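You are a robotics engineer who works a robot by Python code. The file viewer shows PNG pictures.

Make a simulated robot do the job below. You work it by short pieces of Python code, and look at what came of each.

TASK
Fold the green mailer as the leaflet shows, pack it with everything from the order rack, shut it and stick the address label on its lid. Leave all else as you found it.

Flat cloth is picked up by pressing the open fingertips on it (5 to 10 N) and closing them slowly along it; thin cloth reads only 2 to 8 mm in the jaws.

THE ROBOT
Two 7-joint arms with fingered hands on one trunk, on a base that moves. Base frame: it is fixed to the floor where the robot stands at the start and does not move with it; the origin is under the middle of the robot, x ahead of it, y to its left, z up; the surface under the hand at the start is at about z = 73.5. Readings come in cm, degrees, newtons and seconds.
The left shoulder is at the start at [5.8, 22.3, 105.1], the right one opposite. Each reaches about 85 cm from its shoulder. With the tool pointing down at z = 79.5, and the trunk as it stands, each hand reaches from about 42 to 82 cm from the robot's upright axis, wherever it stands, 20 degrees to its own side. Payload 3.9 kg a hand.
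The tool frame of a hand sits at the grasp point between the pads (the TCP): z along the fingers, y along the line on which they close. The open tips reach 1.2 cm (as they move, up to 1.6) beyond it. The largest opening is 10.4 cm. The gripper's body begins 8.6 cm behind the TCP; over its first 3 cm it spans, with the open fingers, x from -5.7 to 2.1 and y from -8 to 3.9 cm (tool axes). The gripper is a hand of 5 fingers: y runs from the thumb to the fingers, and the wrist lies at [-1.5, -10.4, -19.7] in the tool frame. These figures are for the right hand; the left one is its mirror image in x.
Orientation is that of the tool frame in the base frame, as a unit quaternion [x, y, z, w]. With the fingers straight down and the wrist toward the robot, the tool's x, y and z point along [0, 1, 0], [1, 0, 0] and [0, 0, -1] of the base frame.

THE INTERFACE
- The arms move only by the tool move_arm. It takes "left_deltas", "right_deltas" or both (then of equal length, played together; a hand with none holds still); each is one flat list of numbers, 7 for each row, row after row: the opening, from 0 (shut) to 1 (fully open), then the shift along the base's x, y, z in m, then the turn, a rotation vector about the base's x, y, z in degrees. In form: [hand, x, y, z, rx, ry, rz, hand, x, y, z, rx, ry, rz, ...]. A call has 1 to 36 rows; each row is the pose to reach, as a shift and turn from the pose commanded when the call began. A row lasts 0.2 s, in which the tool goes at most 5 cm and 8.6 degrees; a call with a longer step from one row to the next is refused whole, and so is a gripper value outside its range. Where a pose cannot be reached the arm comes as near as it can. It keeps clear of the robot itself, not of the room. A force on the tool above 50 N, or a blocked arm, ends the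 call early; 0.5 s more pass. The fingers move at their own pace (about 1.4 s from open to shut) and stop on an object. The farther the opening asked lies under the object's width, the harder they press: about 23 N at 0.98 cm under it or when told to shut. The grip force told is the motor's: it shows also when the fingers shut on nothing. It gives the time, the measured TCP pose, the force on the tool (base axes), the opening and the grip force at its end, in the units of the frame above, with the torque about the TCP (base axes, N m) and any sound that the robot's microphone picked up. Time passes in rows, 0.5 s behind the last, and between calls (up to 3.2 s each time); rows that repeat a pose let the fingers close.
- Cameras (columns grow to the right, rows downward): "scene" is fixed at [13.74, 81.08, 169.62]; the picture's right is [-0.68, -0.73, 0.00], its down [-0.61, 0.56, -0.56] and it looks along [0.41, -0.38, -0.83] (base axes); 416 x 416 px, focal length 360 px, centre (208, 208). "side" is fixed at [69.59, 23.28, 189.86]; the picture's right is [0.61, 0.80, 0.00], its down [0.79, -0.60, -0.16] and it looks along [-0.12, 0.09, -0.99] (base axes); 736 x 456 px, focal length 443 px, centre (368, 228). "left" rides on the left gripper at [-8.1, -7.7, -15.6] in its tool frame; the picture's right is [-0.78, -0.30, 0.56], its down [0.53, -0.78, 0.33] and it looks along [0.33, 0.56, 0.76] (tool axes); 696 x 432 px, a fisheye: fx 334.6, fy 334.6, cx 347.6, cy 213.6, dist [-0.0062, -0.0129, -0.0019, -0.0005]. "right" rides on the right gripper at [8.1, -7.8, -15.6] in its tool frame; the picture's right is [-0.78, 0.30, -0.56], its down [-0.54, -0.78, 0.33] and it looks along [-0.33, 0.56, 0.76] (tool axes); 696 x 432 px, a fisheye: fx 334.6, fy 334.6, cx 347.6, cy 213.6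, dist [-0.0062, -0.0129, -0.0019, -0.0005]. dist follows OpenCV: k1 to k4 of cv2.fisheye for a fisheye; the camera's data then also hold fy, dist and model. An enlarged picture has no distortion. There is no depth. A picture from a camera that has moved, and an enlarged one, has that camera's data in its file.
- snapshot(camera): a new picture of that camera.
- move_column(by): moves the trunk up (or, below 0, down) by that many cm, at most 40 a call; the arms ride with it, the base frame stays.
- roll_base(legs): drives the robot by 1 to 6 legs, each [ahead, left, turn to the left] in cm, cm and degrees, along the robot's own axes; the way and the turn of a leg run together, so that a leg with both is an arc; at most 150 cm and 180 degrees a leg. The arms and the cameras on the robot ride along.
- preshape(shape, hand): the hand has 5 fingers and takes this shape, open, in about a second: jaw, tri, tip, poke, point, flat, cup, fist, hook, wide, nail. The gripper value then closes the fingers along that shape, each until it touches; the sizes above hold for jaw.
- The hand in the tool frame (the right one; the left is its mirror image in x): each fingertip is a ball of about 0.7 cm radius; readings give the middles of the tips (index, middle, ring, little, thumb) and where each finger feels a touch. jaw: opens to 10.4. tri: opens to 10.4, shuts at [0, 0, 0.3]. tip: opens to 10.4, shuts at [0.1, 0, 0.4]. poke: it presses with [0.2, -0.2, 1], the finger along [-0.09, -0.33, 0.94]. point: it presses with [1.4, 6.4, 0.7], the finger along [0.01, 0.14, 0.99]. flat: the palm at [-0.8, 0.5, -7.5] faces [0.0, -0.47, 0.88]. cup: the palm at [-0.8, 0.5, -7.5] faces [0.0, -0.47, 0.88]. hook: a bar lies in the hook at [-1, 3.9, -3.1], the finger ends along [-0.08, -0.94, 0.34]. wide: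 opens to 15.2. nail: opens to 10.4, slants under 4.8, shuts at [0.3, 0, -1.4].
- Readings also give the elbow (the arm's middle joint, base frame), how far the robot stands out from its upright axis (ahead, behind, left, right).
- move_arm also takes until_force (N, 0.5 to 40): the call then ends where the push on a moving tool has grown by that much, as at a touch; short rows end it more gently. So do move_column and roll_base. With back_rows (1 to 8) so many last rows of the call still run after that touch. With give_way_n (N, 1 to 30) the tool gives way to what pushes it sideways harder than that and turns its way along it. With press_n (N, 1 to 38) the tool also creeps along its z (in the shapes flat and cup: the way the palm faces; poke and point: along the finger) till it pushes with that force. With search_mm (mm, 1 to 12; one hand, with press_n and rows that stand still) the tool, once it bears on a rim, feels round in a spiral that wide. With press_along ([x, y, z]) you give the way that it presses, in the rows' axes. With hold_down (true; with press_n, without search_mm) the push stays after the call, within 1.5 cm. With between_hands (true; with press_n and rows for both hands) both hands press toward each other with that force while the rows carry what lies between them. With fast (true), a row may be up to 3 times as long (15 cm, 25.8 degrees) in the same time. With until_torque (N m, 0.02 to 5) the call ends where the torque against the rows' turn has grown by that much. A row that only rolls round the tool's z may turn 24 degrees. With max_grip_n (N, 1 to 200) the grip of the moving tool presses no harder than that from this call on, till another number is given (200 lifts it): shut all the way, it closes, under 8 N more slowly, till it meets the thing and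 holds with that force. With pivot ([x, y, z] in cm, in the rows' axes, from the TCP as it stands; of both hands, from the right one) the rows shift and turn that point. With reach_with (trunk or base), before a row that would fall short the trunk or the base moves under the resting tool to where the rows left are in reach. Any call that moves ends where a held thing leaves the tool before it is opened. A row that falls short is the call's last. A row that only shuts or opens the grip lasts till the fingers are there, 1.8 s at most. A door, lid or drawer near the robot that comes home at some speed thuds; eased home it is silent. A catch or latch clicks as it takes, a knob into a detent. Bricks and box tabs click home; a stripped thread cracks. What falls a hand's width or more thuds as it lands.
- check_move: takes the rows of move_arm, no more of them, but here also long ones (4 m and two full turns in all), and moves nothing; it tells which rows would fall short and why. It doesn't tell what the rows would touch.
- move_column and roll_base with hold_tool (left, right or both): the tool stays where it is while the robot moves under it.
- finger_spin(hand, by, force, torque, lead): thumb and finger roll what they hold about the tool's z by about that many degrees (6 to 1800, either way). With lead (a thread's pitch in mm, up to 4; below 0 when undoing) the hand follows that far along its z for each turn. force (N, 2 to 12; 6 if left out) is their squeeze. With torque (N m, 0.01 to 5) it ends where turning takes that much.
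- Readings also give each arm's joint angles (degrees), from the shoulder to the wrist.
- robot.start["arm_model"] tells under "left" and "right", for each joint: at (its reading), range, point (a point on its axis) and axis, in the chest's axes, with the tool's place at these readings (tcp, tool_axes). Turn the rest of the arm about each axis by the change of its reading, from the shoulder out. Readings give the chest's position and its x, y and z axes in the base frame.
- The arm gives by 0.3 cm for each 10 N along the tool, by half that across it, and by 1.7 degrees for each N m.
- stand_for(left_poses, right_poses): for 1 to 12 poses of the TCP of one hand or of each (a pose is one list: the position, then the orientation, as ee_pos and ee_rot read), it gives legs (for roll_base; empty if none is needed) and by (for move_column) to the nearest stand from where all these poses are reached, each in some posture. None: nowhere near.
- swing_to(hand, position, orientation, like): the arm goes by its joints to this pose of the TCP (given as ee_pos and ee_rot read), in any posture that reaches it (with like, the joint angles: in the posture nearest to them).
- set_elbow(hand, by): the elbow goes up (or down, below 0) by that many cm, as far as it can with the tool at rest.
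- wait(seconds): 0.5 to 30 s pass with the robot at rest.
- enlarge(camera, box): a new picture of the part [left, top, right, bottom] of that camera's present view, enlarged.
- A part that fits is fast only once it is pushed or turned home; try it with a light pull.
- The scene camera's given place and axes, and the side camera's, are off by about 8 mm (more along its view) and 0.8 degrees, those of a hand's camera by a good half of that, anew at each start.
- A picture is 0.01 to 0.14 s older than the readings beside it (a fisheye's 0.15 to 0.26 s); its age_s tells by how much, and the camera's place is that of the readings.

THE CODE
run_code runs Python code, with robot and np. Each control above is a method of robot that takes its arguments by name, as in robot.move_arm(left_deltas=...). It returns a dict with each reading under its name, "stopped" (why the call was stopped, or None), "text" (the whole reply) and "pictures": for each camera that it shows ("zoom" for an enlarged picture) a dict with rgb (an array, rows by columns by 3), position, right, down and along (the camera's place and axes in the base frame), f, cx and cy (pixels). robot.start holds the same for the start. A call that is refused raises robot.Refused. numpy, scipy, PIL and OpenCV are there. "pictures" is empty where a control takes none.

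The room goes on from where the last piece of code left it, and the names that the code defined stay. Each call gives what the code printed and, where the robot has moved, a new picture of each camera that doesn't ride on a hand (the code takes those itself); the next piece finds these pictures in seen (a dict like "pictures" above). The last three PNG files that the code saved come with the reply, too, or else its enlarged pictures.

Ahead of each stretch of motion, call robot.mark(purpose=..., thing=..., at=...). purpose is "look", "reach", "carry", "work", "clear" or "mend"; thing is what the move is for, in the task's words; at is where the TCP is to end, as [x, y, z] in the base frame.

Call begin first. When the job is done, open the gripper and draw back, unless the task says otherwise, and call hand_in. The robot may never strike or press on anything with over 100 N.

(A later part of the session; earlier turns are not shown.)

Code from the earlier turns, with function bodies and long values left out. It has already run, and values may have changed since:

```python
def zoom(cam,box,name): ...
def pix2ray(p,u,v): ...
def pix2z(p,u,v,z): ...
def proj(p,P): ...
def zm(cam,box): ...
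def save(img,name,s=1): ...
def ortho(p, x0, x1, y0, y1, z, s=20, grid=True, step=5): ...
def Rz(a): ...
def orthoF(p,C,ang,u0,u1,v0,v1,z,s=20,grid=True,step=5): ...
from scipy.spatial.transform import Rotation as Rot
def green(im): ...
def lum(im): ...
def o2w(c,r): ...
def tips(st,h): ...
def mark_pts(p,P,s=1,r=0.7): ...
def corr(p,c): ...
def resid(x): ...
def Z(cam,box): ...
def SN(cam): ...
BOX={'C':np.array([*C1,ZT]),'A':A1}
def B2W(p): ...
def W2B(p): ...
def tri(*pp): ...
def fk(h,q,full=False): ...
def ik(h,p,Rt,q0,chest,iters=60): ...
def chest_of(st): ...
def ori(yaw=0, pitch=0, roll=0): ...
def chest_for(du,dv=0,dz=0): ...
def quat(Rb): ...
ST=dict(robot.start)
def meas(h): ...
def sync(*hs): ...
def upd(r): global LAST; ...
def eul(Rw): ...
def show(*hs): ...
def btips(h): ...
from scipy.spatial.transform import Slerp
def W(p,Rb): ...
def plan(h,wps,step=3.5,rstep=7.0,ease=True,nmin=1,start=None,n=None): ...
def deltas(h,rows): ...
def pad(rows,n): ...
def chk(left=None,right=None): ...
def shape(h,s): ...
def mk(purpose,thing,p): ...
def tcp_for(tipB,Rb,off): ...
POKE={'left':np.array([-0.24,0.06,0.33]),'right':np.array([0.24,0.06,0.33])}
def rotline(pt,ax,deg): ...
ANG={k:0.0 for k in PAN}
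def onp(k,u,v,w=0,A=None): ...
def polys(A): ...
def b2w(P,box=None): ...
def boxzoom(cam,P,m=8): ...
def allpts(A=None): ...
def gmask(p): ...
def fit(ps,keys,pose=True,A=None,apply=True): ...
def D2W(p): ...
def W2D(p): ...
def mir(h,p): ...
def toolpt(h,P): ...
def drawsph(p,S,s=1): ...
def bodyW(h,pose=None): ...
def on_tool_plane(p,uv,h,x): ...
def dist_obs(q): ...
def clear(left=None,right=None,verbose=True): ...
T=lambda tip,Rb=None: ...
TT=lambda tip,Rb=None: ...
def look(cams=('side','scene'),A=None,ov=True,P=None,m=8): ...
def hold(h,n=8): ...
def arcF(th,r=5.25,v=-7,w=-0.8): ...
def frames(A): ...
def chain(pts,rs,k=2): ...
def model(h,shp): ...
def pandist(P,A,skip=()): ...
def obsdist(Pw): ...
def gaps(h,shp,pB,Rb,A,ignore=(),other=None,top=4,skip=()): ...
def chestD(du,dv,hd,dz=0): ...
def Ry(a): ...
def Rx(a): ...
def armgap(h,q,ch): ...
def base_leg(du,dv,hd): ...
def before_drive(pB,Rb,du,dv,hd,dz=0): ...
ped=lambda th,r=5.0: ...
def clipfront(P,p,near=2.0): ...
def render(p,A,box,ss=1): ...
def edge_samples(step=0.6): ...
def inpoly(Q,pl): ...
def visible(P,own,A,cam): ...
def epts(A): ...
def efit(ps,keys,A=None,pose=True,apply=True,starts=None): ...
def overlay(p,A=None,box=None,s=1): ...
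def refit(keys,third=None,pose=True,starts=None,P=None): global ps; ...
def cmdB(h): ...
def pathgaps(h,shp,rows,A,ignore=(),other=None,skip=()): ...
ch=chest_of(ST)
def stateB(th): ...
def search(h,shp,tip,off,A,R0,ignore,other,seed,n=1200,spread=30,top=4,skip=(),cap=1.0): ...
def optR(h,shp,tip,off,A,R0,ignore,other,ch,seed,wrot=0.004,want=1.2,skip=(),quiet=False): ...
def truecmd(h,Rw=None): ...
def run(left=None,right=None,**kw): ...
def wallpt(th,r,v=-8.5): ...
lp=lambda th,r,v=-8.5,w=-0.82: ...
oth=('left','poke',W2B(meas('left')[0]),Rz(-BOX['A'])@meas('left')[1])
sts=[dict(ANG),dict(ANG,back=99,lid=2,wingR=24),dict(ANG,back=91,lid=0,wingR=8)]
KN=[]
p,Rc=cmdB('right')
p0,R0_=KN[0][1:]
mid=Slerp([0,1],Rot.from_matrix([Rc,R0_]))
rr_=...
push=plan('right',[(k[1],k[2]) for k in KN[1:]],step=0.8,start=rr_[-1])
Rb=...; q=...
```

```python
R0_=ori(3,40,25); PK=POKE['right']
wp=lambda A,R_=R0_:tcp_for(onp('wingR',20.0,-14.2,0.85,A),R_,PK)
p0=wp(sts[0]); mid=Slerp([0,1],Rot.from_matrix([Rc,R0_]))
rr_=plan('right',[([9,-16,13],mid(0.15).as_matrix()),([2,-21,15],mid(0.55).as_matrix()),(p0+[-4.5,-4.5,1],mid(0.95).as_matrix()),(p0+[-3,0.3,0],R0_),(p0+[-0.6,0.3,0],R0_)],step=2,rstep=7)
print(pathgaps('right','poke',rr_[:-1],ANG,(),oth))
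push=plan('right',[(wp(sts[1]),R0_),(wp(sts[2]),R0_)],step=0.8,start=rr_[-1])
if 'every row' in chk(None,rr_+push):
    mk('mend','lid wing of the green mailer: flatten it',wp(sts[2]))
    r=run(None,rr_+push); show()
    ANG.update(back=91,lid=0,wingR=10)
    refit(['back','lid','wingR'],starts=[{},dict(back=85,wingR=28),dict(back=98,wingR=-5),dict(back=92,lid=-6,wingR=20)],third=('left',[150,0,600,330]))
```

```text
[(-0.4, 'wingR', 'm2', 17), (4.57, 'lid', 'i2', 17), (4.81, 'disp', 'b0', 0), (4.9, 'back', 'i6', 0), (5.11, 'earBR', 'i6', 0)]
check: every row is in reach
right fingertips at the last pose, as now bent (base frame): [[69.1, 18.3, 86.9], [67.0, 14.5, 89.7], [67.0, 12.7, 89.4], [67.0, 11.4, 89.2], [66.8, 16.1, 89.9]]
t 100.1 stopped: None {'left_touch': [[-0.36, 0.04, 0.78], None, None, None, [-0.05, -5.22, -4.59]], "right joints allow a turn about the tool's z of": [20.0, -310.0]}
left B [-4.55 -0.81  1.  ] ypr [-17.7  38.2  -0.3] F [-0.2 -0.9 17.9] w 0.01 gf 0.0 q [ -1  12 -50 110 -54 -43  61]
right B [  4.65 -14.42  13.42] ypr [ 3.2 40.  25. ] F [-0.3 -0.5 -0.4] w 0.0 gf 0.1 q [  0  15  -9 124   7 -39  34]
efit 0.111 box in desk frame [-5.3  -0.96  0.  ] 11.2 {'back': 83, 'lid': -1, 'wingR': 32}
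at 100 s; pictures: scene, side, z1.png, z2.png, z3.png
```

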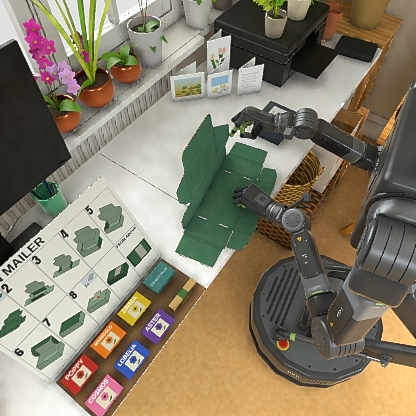

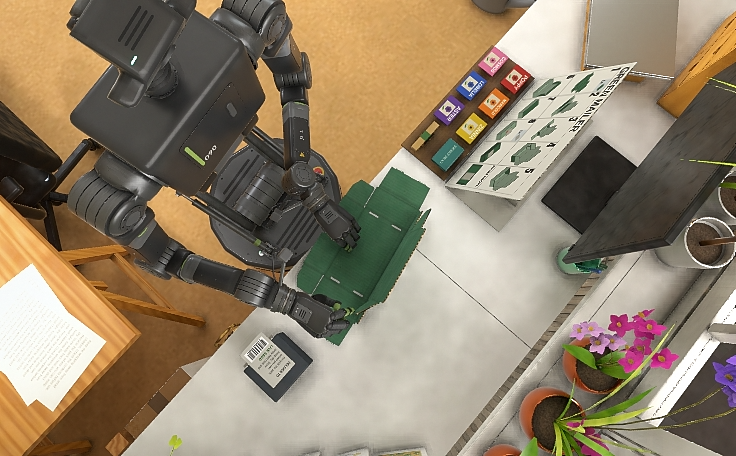

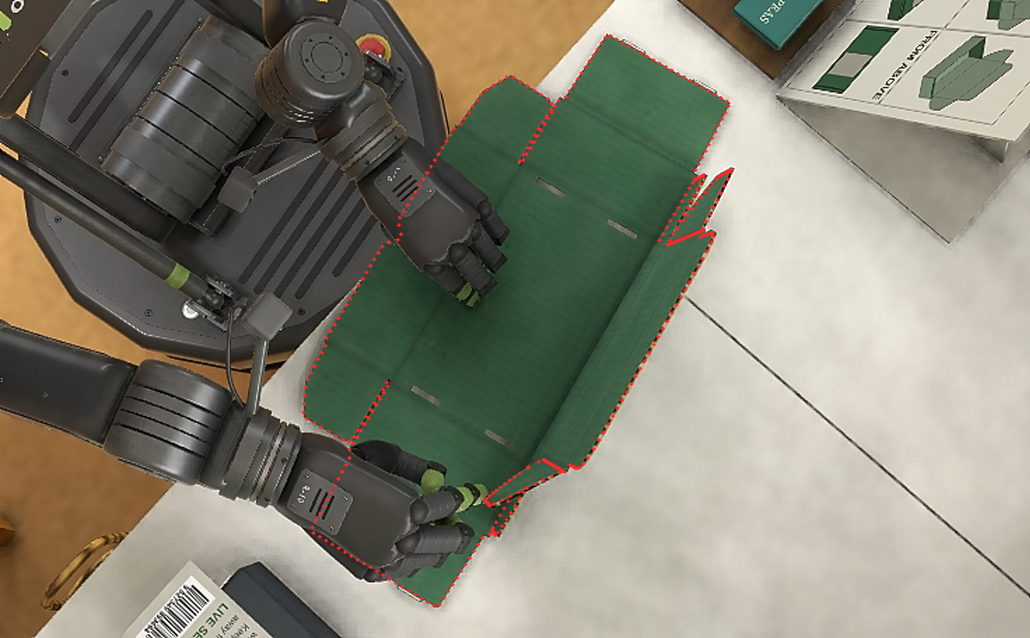

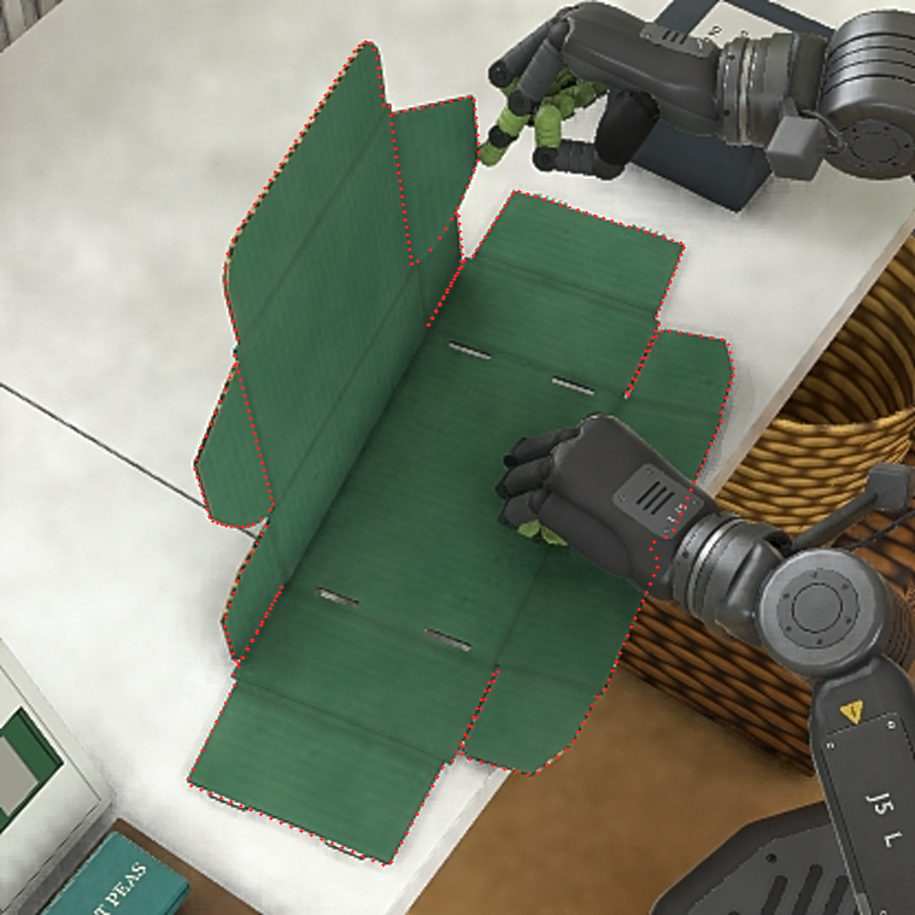

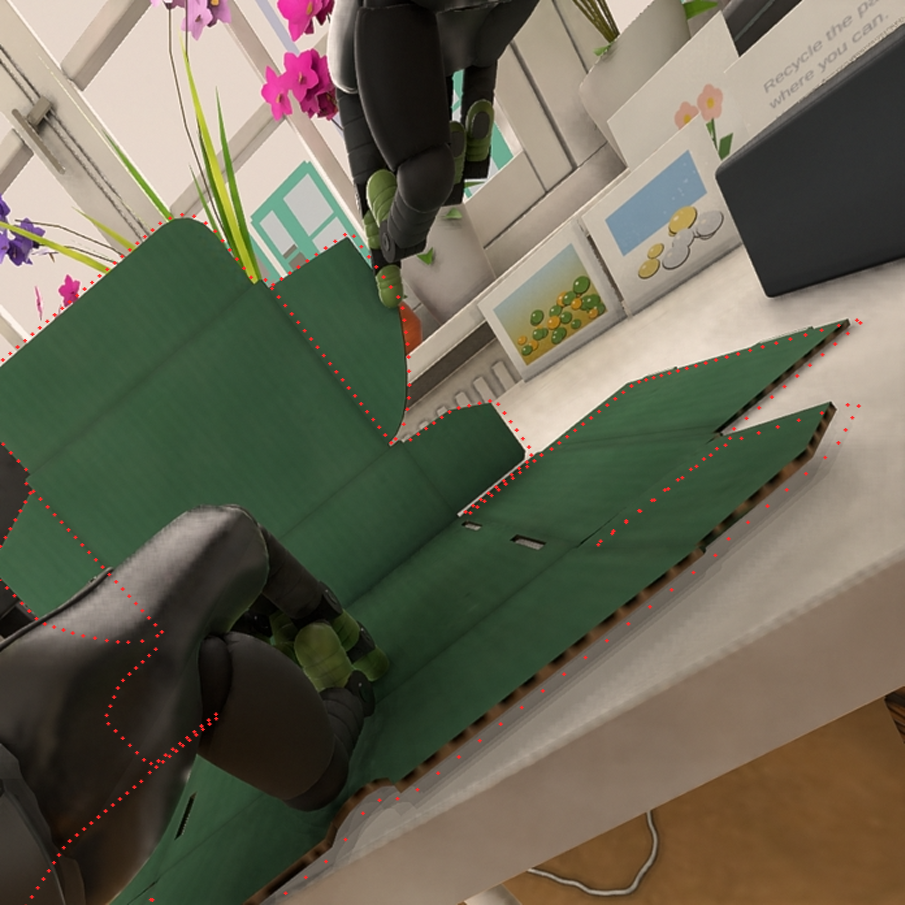

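```python
ANG.update(back=90,lid=1,wingR=38,front=16)
PL=POKE['left']; HT=np.array([0.3,4.5,0.85])
RH,pH,q=optR('left','poke',HT,PL,dict(ANG,front=125),ori(-85,27),('i6','i5','i4'),None,ch,[60,25,-50,80,100,-60,-50],want=0.8,wrot=0.01); oth=('left','poke',pH,RH)
fp=lambda th,r=5.4,v=5.5,w=-0.82:onp('front',-6.68-r,v,w,{'front':th})
tip0=np.array([-12.3,6.0,-0.4])
Rb,pB,q=optR('right','poke',tip0,PK,ANG,ori(45,58),('i6',),oth,ch,[10,35,-40,125,10,-30,20],want=0.3,wrot=0.01); KN=[(0,pB,Rb)]
for th in (35,60,90,124):
    Rb,pB,q=optR('right','poke',fp(th),PK,dict(ANG,front=th),Rb if th<60 else Ry(6)@Rb,('i6','i5'),oth,ch,q,want=0.3,wrot=0.01); KN.append((th,pB,Rb))
print(W2B(D2W([-17.5,4,0])),W2B([*ST['robot x, y, heading'][:2],0]))
```

```text
ypr [-85.  27.   1.] rot 1.0 [(0.83, 'lid', 'b7'), (1.03, 'earFL', 't1'), (1.04, 'front', 't1')] [34, 33, -49, 89, 100, -48, -69] 0.0 (7.1, 'rack')
  ypr [ 45.  48. -12.] rot 16.0 [(-0.08, 'front', 'r4'), (0.79, 'desk', 'i5'), (3.67, 'earFL', 'i3')] [-11, 23, -42, 112, -14, 0, 8] 0.0 (9.0, 'desk')
  ypr [ 44.  55. -18.] rot 9.0 [(-0.16, 'front', 'i4'), (3.35, 'desk', 'i4'), (4.23, 'earFL', 'i4')] [-13, 23, -40, 113, -18, 7, 6] 0.0 (8.9, 'desk')
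  ypr [ 45.  50. -14.] rot 0.0 [(0.28, 'front', 'i4'), (4.16, 'desk', 't3'), (4.31, 'earFL', 'i4')] [-6, 27, -44, 118, -14, -4, 12] 0.0 (9.2, 'desk')
  ypr [ 46.  46. -10.] rot 0.0 [(0.84, 'front', 'i4'), (4.07, 'other', 'r2'), (4.45, 'earFL', 'i4')] [3, 29, -48, 119, -8, -14, 17] 0.0 (9.2, 'desk')
  ypr [ 40.  57. -11.] rot 17.0 [(1.62, 'front', 'i4'), (2.27, 'other', 'm2'), (3.06, 'desk', 't2')] [-2, 20, -39, 108, -17, 4, 17] 0.0 (4.6, 'desk')
[-11.00289111   7.23315029   0.        ] [-43.63078311   4.01813682 -73.5       ]
at 100 s; pictures: none, as the robot has not moved
```

```python
def holdpath(h,pB,Rb,via=(),depth=1.35,lift=2.0,step=1.5,rstep=6):
    pl=W2B(meas(h)[0]); Rl=cmdB(h)[1]
    a=plan(h,[(pl+[0,0,0.4],Rl),(pl+[0,0,lift],Rl)]+list(via)+[(pB+[0,0,1.5],Rb),(pB+[0,0,0.2],Rb)],step=step,rstep=rstep)
    return a,plan(h,[(pB+[0,0,-depth],Rb)],step=0.5,start=a[-1],ease=False)
l,l2=holdpath('left',pH,RH,via=[([-3,2,4],ori(-50,32))])
p,Rc=cmdB('right'); R0_=KN[0][2]; p0=KN[0][1]
rr_=plan('right',[(p+[-3.5,0,0],Rc),([-8,-13,11],ori(20,42,10)),([-15,-5,5],ori(38,46,-6)),(p0+[-3,-1.5,0.3],R0_)],step=1.8,rstep=5)
print(len(l),len(rr_),pathgaps('left','poke',l[3:],ANG,('i6','i5','i4')),pathgaps('right','poke',rr_[6:],ANG))
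clear(l+l2,rr_)
if 'every row' in chk(l+l2,rr_):
    mk('reach','front wall of the green mailer',p0+[-3,-1.5,0.3]); r=run(l+l2,rr_); show()
    refit(['back','lid','wingR','front'],starts=[{},dict(back=86),dict(back=95)],third=('right',[100,60,520,432]))
```

```text
16 22 [(0.81, 'lid', 'b7', 11), (1.1, 'wingL', 'b7', 11), (1.22, 'back', 'l2', 11), (2.14, 'floor', 't4', 12), (2.33, 'front', 't2', 0)] [(2.06, 'front', 'i6', 11), (2.99, 'desk', 'i6', 14), (5.12, 'earFR', 'i6', 6), (6.03, 'earFL', 'i5', 15), (7.82, 'floor', 'i6', 15)]
left end q [  79.   36. -122.   86.   18.   23.   46.] elbow D [-26.  38.  32.] ikerr 0.0
right end q [-18.  26. -40. 115. -13.   3.   5.] elbow D [-51. -42.  12.] ikerr 0.0
near: {('left', 'desk'): (3.5, 0, 9)} arms (10.8, 3, 8, 8)
check: every row is in reach
left fingertips at the last pose, as now bent (base frame): [[57.9, 33.8, 73.1], [57.5, 36.6, 77.3], [58.6, 37.9, 77.9], [59.4, 38.9, 78.5], [56.4, 35.6, 76.8]]
right fingertips at the last pose, as now bent (base frame): [[43.4, 27.7, 73.3], [42.2, 23.9, 76.6], [43.3, 22.6, 77.3], [44.1, 21.7, 77.8], [41.1, 25.0, 76.0]]
t 105.7 stopped: None {'left_touch': [[-0.53, 0.21, 1.05], None, None, None, None], "left joints allow a turn about the tool's z of": [260.0, -160.0], "right joints allow a turn about the tool's z of": [20.0, -170.0]}
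left B [0.35 4.81 1.09] ypr [-84.5  27.7   1.3] F [-3.3  8.5 21.6] w 0.01 gf 0.1 q [  84   35 -127   89   28   24   38]
right B [-15.49   4.27   0.02] ypr [ 45.   48.1 -12.1] F [-0.5 -0.1 -0.4] w 0.0 gf 0.0 q [-18  26 -40 115 -11   4   3]
efit 0.107 box in desk frame [-5.76 -0.95  0.  ] 10.7 {'back': 92, 'lid': 0, 'wingR': 35, 'front': 15}
at 106 s; pictures: scene, side, z1.png, z2.png, z3.png
```

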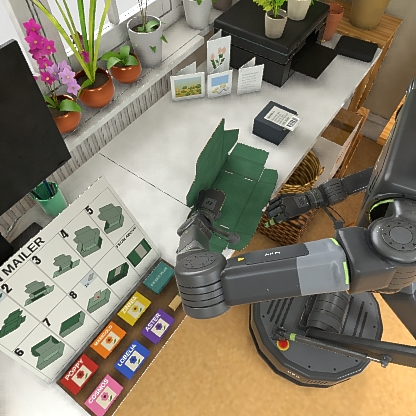

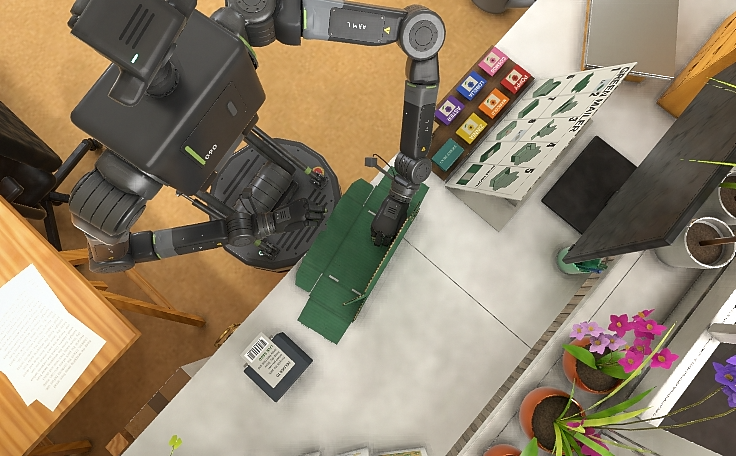

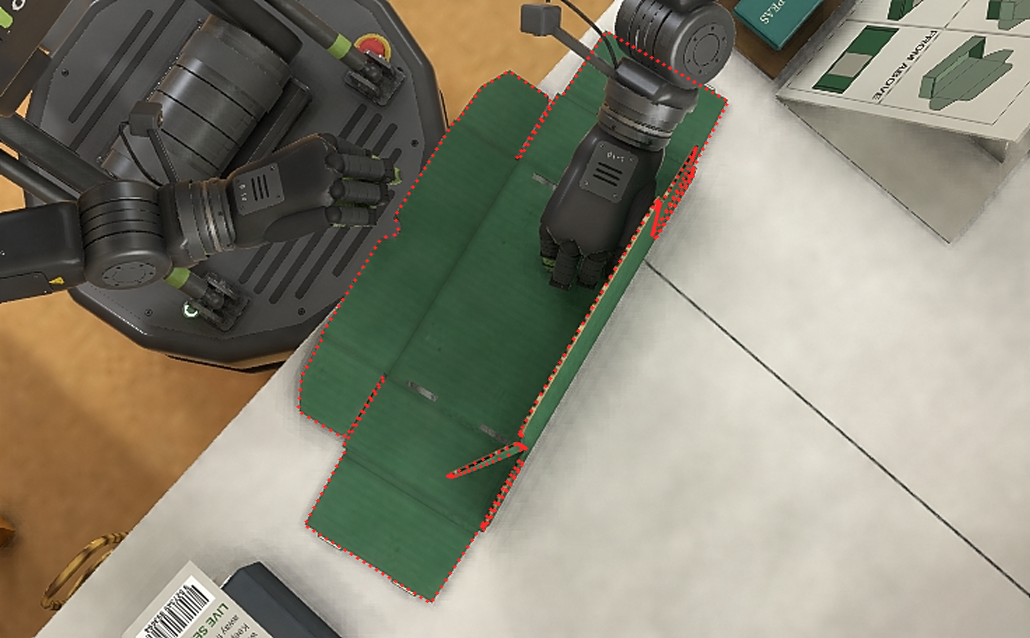

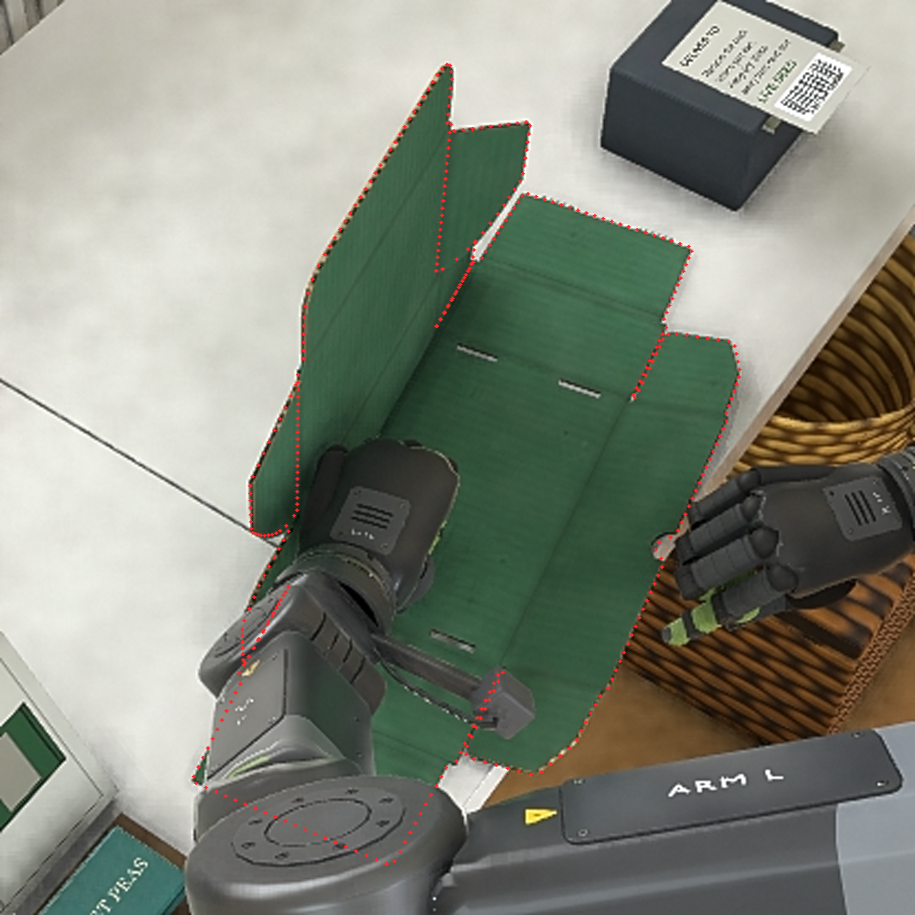

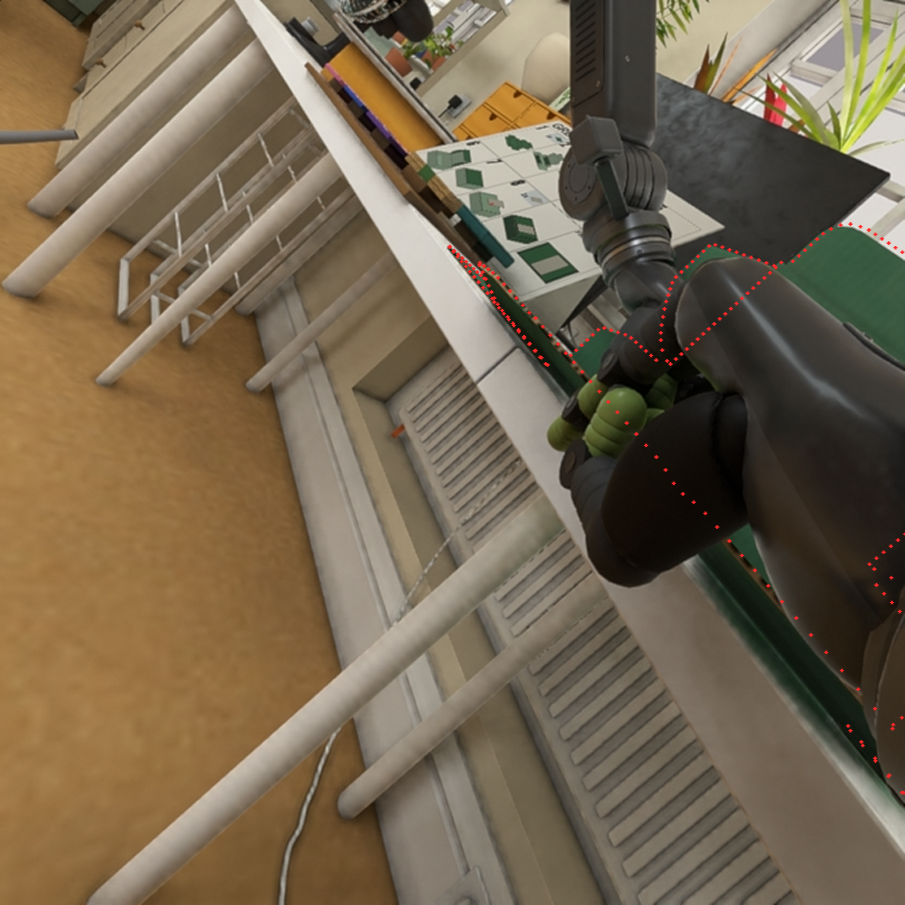

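```python
wps=[(KN[0][1],KN[0][2])]+[(tcp_for(fp(th),R_,PK),R_) for th,R_ in ((22,KN[1][2]),(38,KN[1][2]),(55,KN[2][2]),(72,KN[2][2]),(90,KN[3][2]),(104,KN[3][2]),(117,KN[4][2]),(128,KN[4][2]))]
R4=Slerp([0,1],Rot.from_matrix([KN[3][2],KN[4][2]]))
wps[-2]=(tcp_for(fp(117),R4(0.4).as_matrix(),PK),R4(0.4).as_matrix()); wps[-1]=(tcp_for(fp(128),R4(0.7).as_matrix(),PK),R4(0.7).as_matrix())
rows=plan('right',wps,step=0.9,rstep=4); FW=wps
if 'every row' in chk(None,rows):
    mk('work','front wall of the green mailer',wps[-1][0]); r=run(None,pad(rows,len(rows)+2)); show(); print(btips('right')[0],btips('left')[0])
    ANG.update(front=124); refit(['back','front'],starts=[{},dict(front=115)])
```

```text
check: every row is in reach
right fingertips at the last pose, as now bent (base frame): [[53.0, 33.0, 78.3], [51.7, 28.9, 81.1], [52.7, 27.5, 81.7], [53.4, 26.4, 82.1], [50.6, 30.0, 80.6]]
t 110.4 stopped: None {'left_mean force': [-0.08, 0.72, 17.76], 'left_touch': [[-0.39, 0.26, 0.95], None, None, None, None], 'right_mean force': [-3.38, -0.33, 1.62], 'right_touch': [[-0.19, -0.4, 0.81], None, None, None, None], "right joints allow a turn about the tool's z of": [30.0, -130.0]}
left B [0.88 4.51 1.01] ypr [-83.8  28.2   1.5] F [ 0.3 -0.2 17.4] w 0.01 gf 0.0 q [  84   35 -126   89   29   24   38]
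right B [-4.05  5.25  5.48] ypr [ 42.   54.3 -11. ] F [-1.6  0.9  1.9] w 0.0 gf 0.1 q [  0  22 -41 111  -5  -1   8]
[-4.3215807   5.26268648  4.95742762] [0.78184757 4.26306823 0.81643759]
efit 0.118 box in desk frame [-5.66 -1.16  0.  ] 10.6 {'back': 92, 'front': 123}
at 110 s; pictures: scene, side, z1.png, z2.png
```

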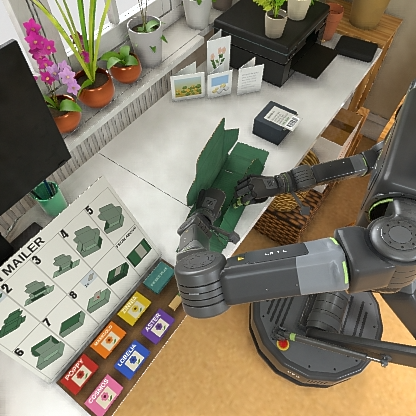

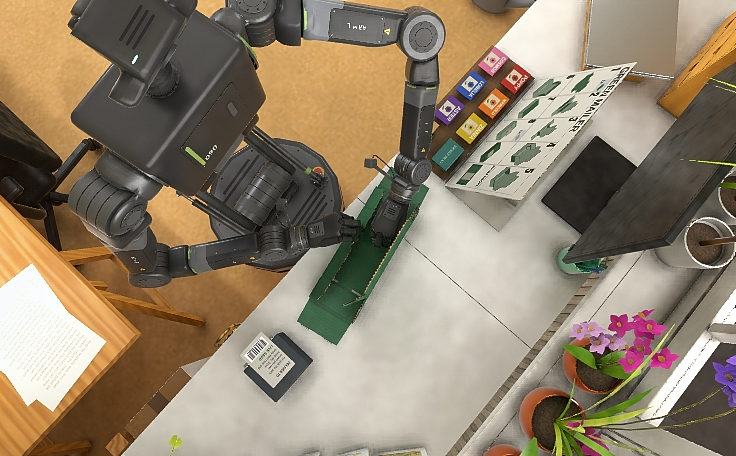

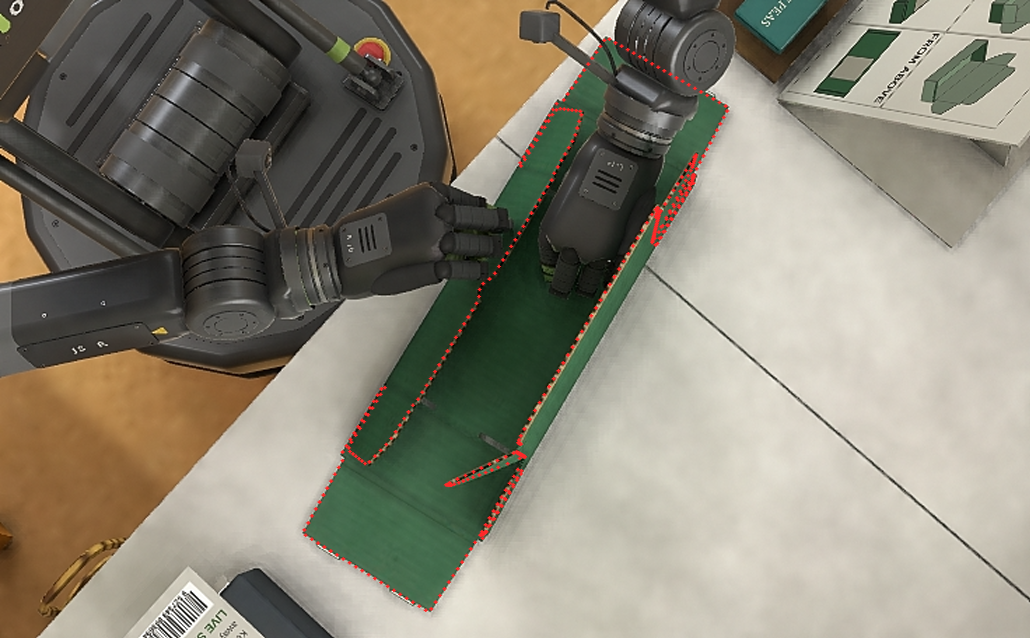

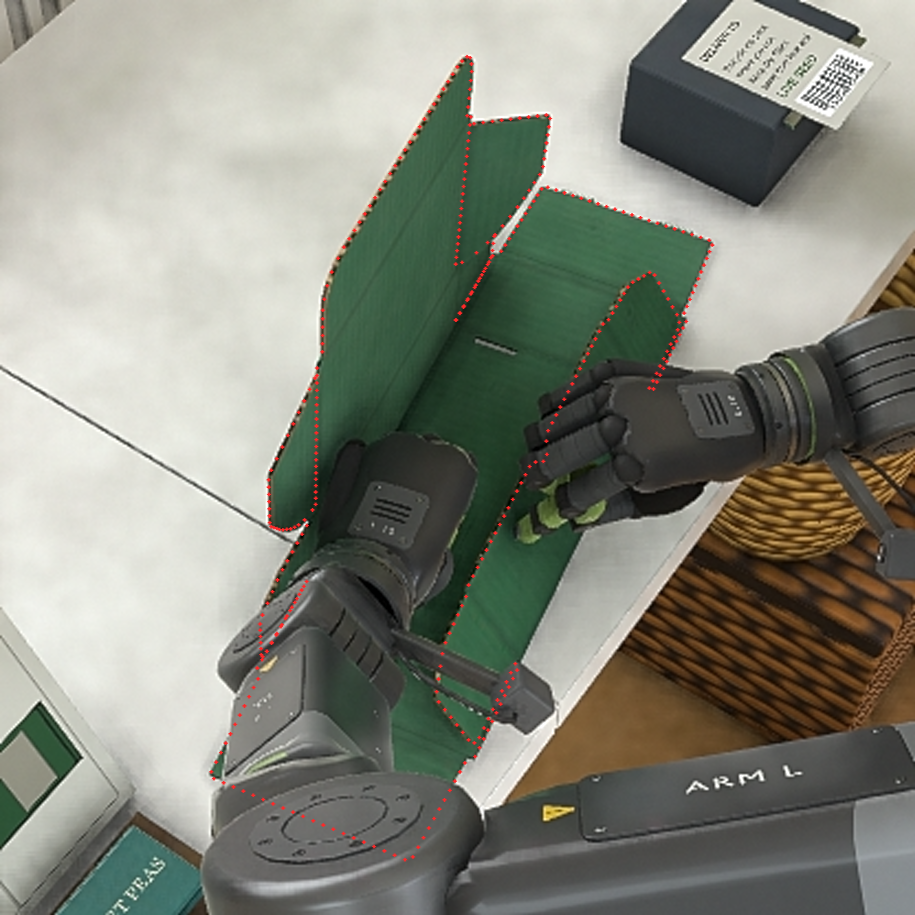

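```python
ANG.update(front=90,back=92,lid=0,wingR=35)
oth=('left','poke',W2B(meas('left')[0]),Rz(-BOX['A'])@meas('left')[1])
def earpt(k,th,s=4.7,hh=3.9,w=-0.82,A=None):
    su=-1 if k[3]=='F' else 1; sv=1 if k[4]=='L' else -1
    return onp(k,su*(6.68+hh),sv*(10.6+s),w,dict(A or ANG,**{k:th}))
def earplan(h,k,R0,q,A0,oth,ths=(0,30,60,90,121),want=0.6,wrot=0.008):
    KN=[]; Rb=R0
    for th in ths:
        Rb,pB,q=optR(h,'poke',earpt(k,th,A=A0),POKE[h],dict(A0,**{k:th}),Rb,('i6','i5'),oth,ch,q,want=want,wrot=wrot); KN.append((th,pB,Rb))
    return KN,q
print('front ear'); EF,q=earplan('right','earFR',ori(45,40),[10,30,-40,110,30,-30,10],ANG,oth)
print('back ear'); EB,q=earplan('right','earBR',ori(55,25,20),[40,30,-40,80,90,-50,-20],dict(ANG,earFR=88),oth)
```

```text
front ear
  ypr [43. 40. -4.] rot 5.0 [(0.52, 'earFR', 'i4'), (2.48, 'disp', 'b4'), (3.9, 'front', 'i4')] [-5, 64, -35, 119, 46, 8, -8] 0.0 (6.3, 'disp')
  ypr [ 37.  43. -10.] rot 8.0 [(0.46, 'earFR', 'i4'), (2.5, 'disp', 'b2'), (3.07, 'front', 'i2')] [-11, 53, -26, 118, 44, 3, -18] 0.0 (6.0, 'disp')
  ypr [33. 52. -9.] rot 9.0 [(0.3, 'earFR', 'i4'), (2.28, 'front', 'i2'), (2.48, 'disp', 'b2')] [-7, 48, -31, 111, 43, 15, -18] 0.0 (4.0, 'desk')
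  ypr [34. 52.  5.] rot 14.0 [(0.15, 'earFR', 'i4'), (1.49, 'front', 't4'), (2.54, 'disp', 'b1')] [-1, 47, -36, 109, 49, 14, -10] 0.0 (3.3, 'desk')
  ypr [39. 25. 19.] rot 32.0 [(0.18, 'earFR', 'i4'), (0.56, 'front', 't4'), (1.91, 'wingR', 'l0')] [12, 45, -32, 113, 66, -31, -5] 0.0 (3.2, 'disp')
back ear
  ypr [53. 20. 25.] rot 6.0 [(0.47, 'earBR', 'i4'), (2.64, 'disp', 'b1'), (3.94, 'wingR', 'i2')] [37, 37, -34, 74, 102, -60, -43] 0.0 (3.5, 'disp')
  ypr [51. 16. 27.] rot 5.0 [(0.51, 'earBR', 'i4'), (2.33, 'wingR', 'i2'), (2.52, 'disp', 'b2')] [35, 40, -35, 80, 100, -60, -36] 0.0 (4.0, 'disp')
  ypr [47. 15. 32.] rot 6.0 [(0.41, 'earBR', 'i4'), (0.8, 'wingR', 'i1'), (2.47, 'back', 'm2')] [32, 41, -35, 85, 99, -57, -28] 0.0 (3.6, 'disp')
  ypr [20. -2. 46.] rot 25.0 [(0.4, 'earBR', 'i4'), (0.4, 'wingR', 'i1'), (1.51, 'back', 'm2')] [30, 43, -38, 90, 93, -52, 3] 0.0 (3.2, 'disp')
  ypr [-23. -28.  51.] rot 30.0 [(0.25, 'earBR', 'i4'), (0.39, 'wingR', 'i1'), (0.88, 'back', 'm2')] [27, 44, -41, 99, 74, -43, 48] 0.0 (3.3, 'disp')
at 110 s; pictures: none, as the robot has not moved
```

```python
def arcwps(h,fn,KN,ths):
    sl=Slerp([k[0] for k in KN],Rot.from_matrix([k[-1] for k in KN]))
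    out=[]
    for th in ths:
        Rb=sl(np.clip(th,KN[0][0],KN[-1][0])).as_matrix(); out.append((tcp_for(fn(th),Rb,POKE[h]),Rb))
    return out
EF=[(0,ori(43,40,-4)),(60,ori(38,42,-2)),(121,ori(38,28,17))]
for th in (0,30,60,90,105,121):
    (pB,Rb),=arcwps('right',lambda t:earpt('earFR',t),EF,[th]); print(th,gaps('right','poke',pB,Rb,dict(ANG,earFR=th),('i6','i5'),oth,3))
R3=FW[5][1]; st0=arcwps('right',lambda t:earpt('earFR',t),EF,[-14])[0]
wps=[(tcp_for(fp(th),R_,PK),R_) for th,R_ in ((115,FW[-2][1]),(100,R3),(85,R3))]
a=plan('right',wps,step=0.7)
b=plan('right',[(tcp_for([-10,1,5.3],R3,PK),R3),(st0[0]+[-1.2,5,0.6],st0[1]),st0],step=2.5,start=a[-1])
rows=a+b; print(pathgaps('right','poke',b,ANG)); clear(None,rows)
if 'every row' in chk(None,rows):
    mk('reach','front right ear of the green mailer',st0[0]); r=run(None,rows); show()
    refit(['back','front'],starts=[{},dict(front=82),dict(front=98)])
```

```text
0 [(0.52, 'earFR', 'i4'), (2.42, 'disp', 'b4'), (3.91, 'front', 'i4')]
30 [(0.39, 'earFR', 'i4'), (1.22, 'disp', 'b2'), (3.42, 'front', 'i3')]
60 [(0.15, 'earFR', 'i4'), (1.48, 'disp', 'b2'), (2.87, 'front', 'i2')]
90 [(-0.04, 'earFR', 'i4'), (1.91, 'front', 't4'), (2.12, 'disp', 'b1')]
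105 [(-0.01, 'earFR', 'i4'), (1.02, 'front', 't4'), (2.57, 'disp', 'b0')]
121 [(-0.07, 'earFR', 't4'), (0.31, 'front', 't4'), (2.36, 'wingR', 'l0')]
[(1.01, 'front', 'i6', 0), (1.13, 'earFR', 'i6', 9), (3.04, 'disp', 'b4', 9), (3.3, 'desk', 'i6', 9), (3.52, 'sideR', 'i6', 9)]
left end q [  76.   37. -117.   87.    8.   23.   54.] elbow D [-27.  38.  31.] ikerr 0.0
right end q [-13.  61. -27. 120.  11.   6.  24.] elbow D [-42. -56.  24.] ikerr 0.0
near: {('right', 'disp'): (3.0, 17, 4)} arms (8.0, 0, 5, 6)
check: every row is in reach
right fingertips at the last pose, as now bent (base frame): [[56.1, 11.6, 77.3], [55.7, 8.5, 81.2], [56.8, 7.2, 81.7], [57.6, 6.2, 82.1], [54.6, 9.6, 80.7]]
t 115.3 stopped: None {'left_touch': [[-0.45, 0.19, 0.87], None, None, None, None], "right joints allow a turn about the tool's z of": [80.0, -240.0]}
left B [0.81 4.75 0.96] ypr [-83.7  28.1   1.5] F [ 0.3  3.3 18.6] w 0.01 gf 0.0 q [  84   35 -126   89   28   24   38]
right B [ -8.68 -15.32   4.32] ypr [42.9 40.2 -4.3] F [ 0.2 -0.7  0.1] w 0.0 gf 0.1 q [-14  60 -26 121  12   6  23]
efit 0.115 box in desk frame [-5.58 -1.15  0.  ] 10.5 {'back': 93, 'front': 84}
at 115 s; pictures: scene, side, z1.png, z2.png
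```

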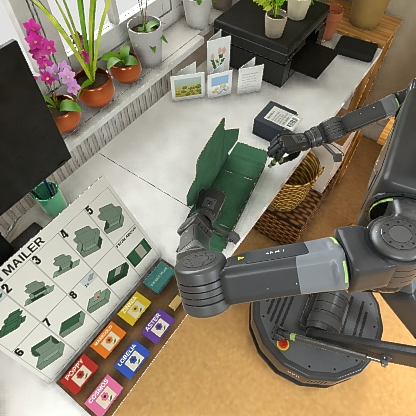

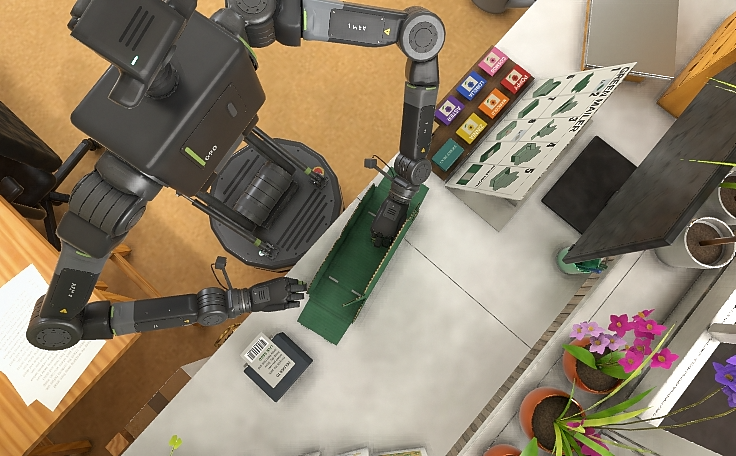

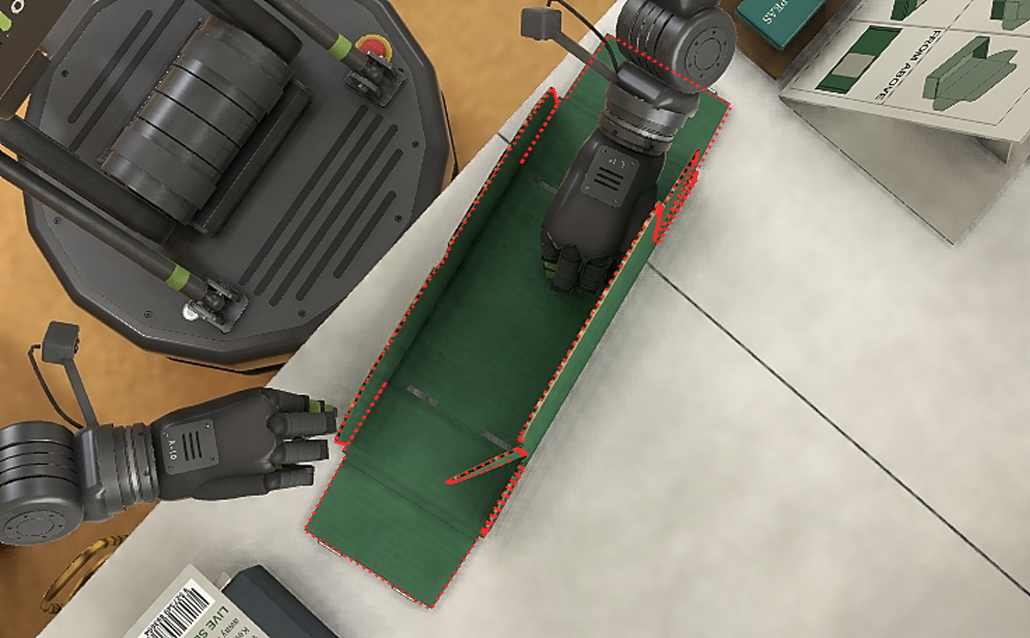

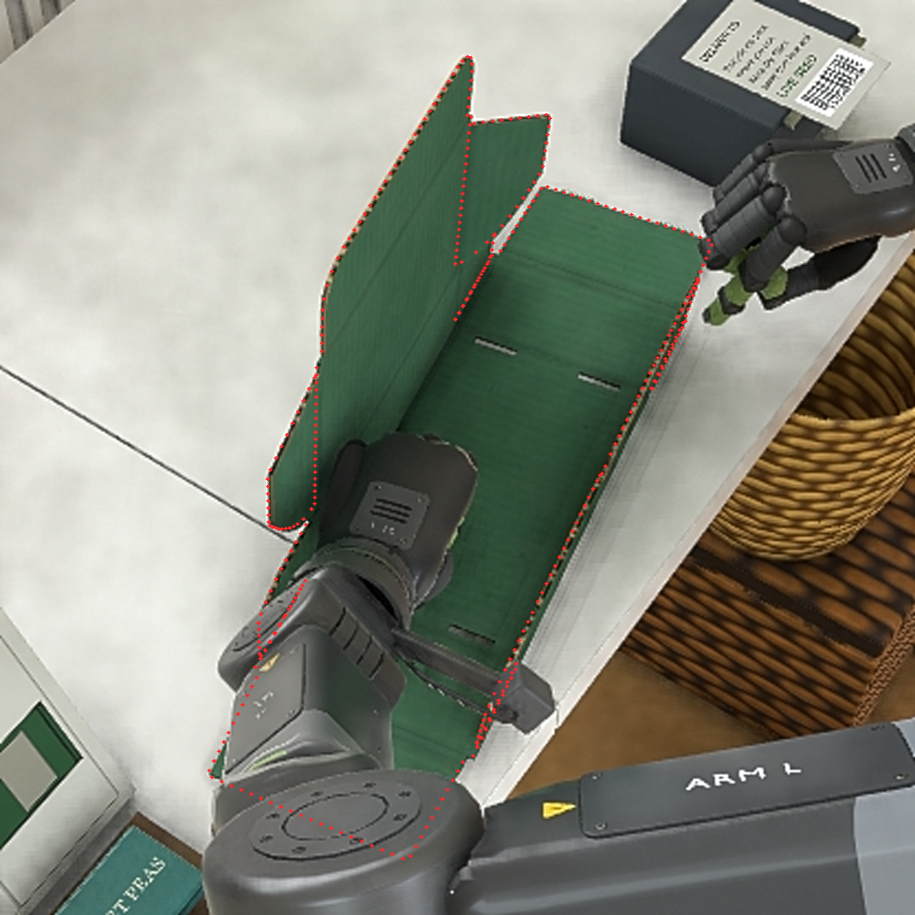

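```python
ANG.update(front=85)
EF=[(0,ori(40,40,-6)),(30,ori(34,41,-11)),(60,ori(33,42,-7)),(121,ori(38,28,17))]
A1_=dict(ANG,front=89)
wps=arcwps('right',lambda t:earpt('earFR',t,A=A1_),EF,[0,15,30,45,60,75,90,105,122])
for th,(pB,Rb) in zip([0,15,30,45,60,75,90,105,122],wps): print(th,gaps('right','poke',pB,Rb,dict(A1_,earFR=th),('i6','i5','i4'),oth,2))
a=plan('right',wps,step=1.0,rstep=5); a=pad(a,len(a)+1)
EBk=[(k[0],k[2]) for k in EB]
st0=arcwps('right',lambda t:earpt('earBR',t),EBk,[-12])[0]
rel=arcwps('right',lambda t:earpt('earFR',t,A=A1_),[(0,ori(42,27,18)),(121,ori(38,28,17))],[105,88,72])
b=plan('right',rel,step=0.7,start=a[-1])
Rm=ori(48,22,20)
c=plan('right',[(tcp_for([-0.5,-15.5,5.2],Rm,PK),Rm),(tcp_for([4.5,-19,5.6],Rm,PK),Rm),(tcp_for([8.8,-18,4.8],st0[1],PK),st0[1]),st0],step=1.8,start=b[-1])
print(pathgaps('right','poke',c,dict(ANG,earFR=88))); clear(None,a+b+c)
if 'every row' in chk(None,a+b+c):
    mk('work','front right ear of the green mailer',wps[-1][0]); r=run(None,a); show('right')
    ANG.update(earFR=120); refit(['front','earFR'])
```

```text
0 [(1.13, 'earFR', 'i3'), (3.01, 'disp', 'b4')]
15 [(0.96, 'earFR', 'i3'), (3.24, 'disp', 'b4')]
30 [(0.69, 'earFR', 'i3'), (2.82, 'front', 'i2')]
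45 [(0.45, 'earFR', 'i3'), (2.6, 'front', 'i2')]
60 [(0.23, 'earFR', 'i3'), (2.49, 'front', 'i2')]
75 [(0.16, 'earFR', 'i3'), (2.52, 'front', 't4')]
90 [(0.29, 'earFR', 'i3'), (1.67, 'front', 't4')]
105 [(0.5, 'earFR', 'i3'), (0.92, 'front', 't4')]
122 [(-0.11, 'earFR', 't4'), (0.3, 'front', 't4')]
[(0.98, 'earBR', 'i6', 11), (1.85, 'earFR', 'i6', 0), (2.18, 'disp', 'b1', 0), (2.18, 'wingR', 'm1', 2), (3.38, 'desk', 'i6', 11)]
left end q [  72.   39. -110.   87.   -5.   22.   64.] elbow D [-28.  39.  30.] ikerr 0.0
right end q [  89.   42. -130.   72.   17.   37.   87.] elbow D [-15. -45.  37.] ikerr 0.0
near: {('right', 'disp'): (1.8, 22, 1)} arms (17.8, 13, 5, 5)
check: every row is in reach
right fingertips at the last pose, as now bent (base frame): [[72.1, 18.2, 77.6], [74.5, 15.4, 81.3], [76.0, 14.4, 81.2], [77.1, 13.7, 81.1], [73.0, 16.1, 81.4]]
t 118.6 stopped: None {'left_touch': [[-0.3, 0.38, 0.87], None, None, None, None], 'right_touch': [[0.8, 0.23, 0.64], None, None, None, None], "right joints allow a turn about the tool's z of": [120.0, -10.0]}
right B [-2.4  -9.14  4.11] ypr [38.2 28.2 16.9] F [ 0.1 -1.  -0.2] w 0.0 gf 0.0 q [ 25  57 -56 115  37 -13  31]
efit 0.129 box in desk frame [-5.58 -1.16  0.  ] 10.6 {'front': 85, 'earFR': 116}
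at 119 s; pictures: scene, side, z1.png, z2.png
```

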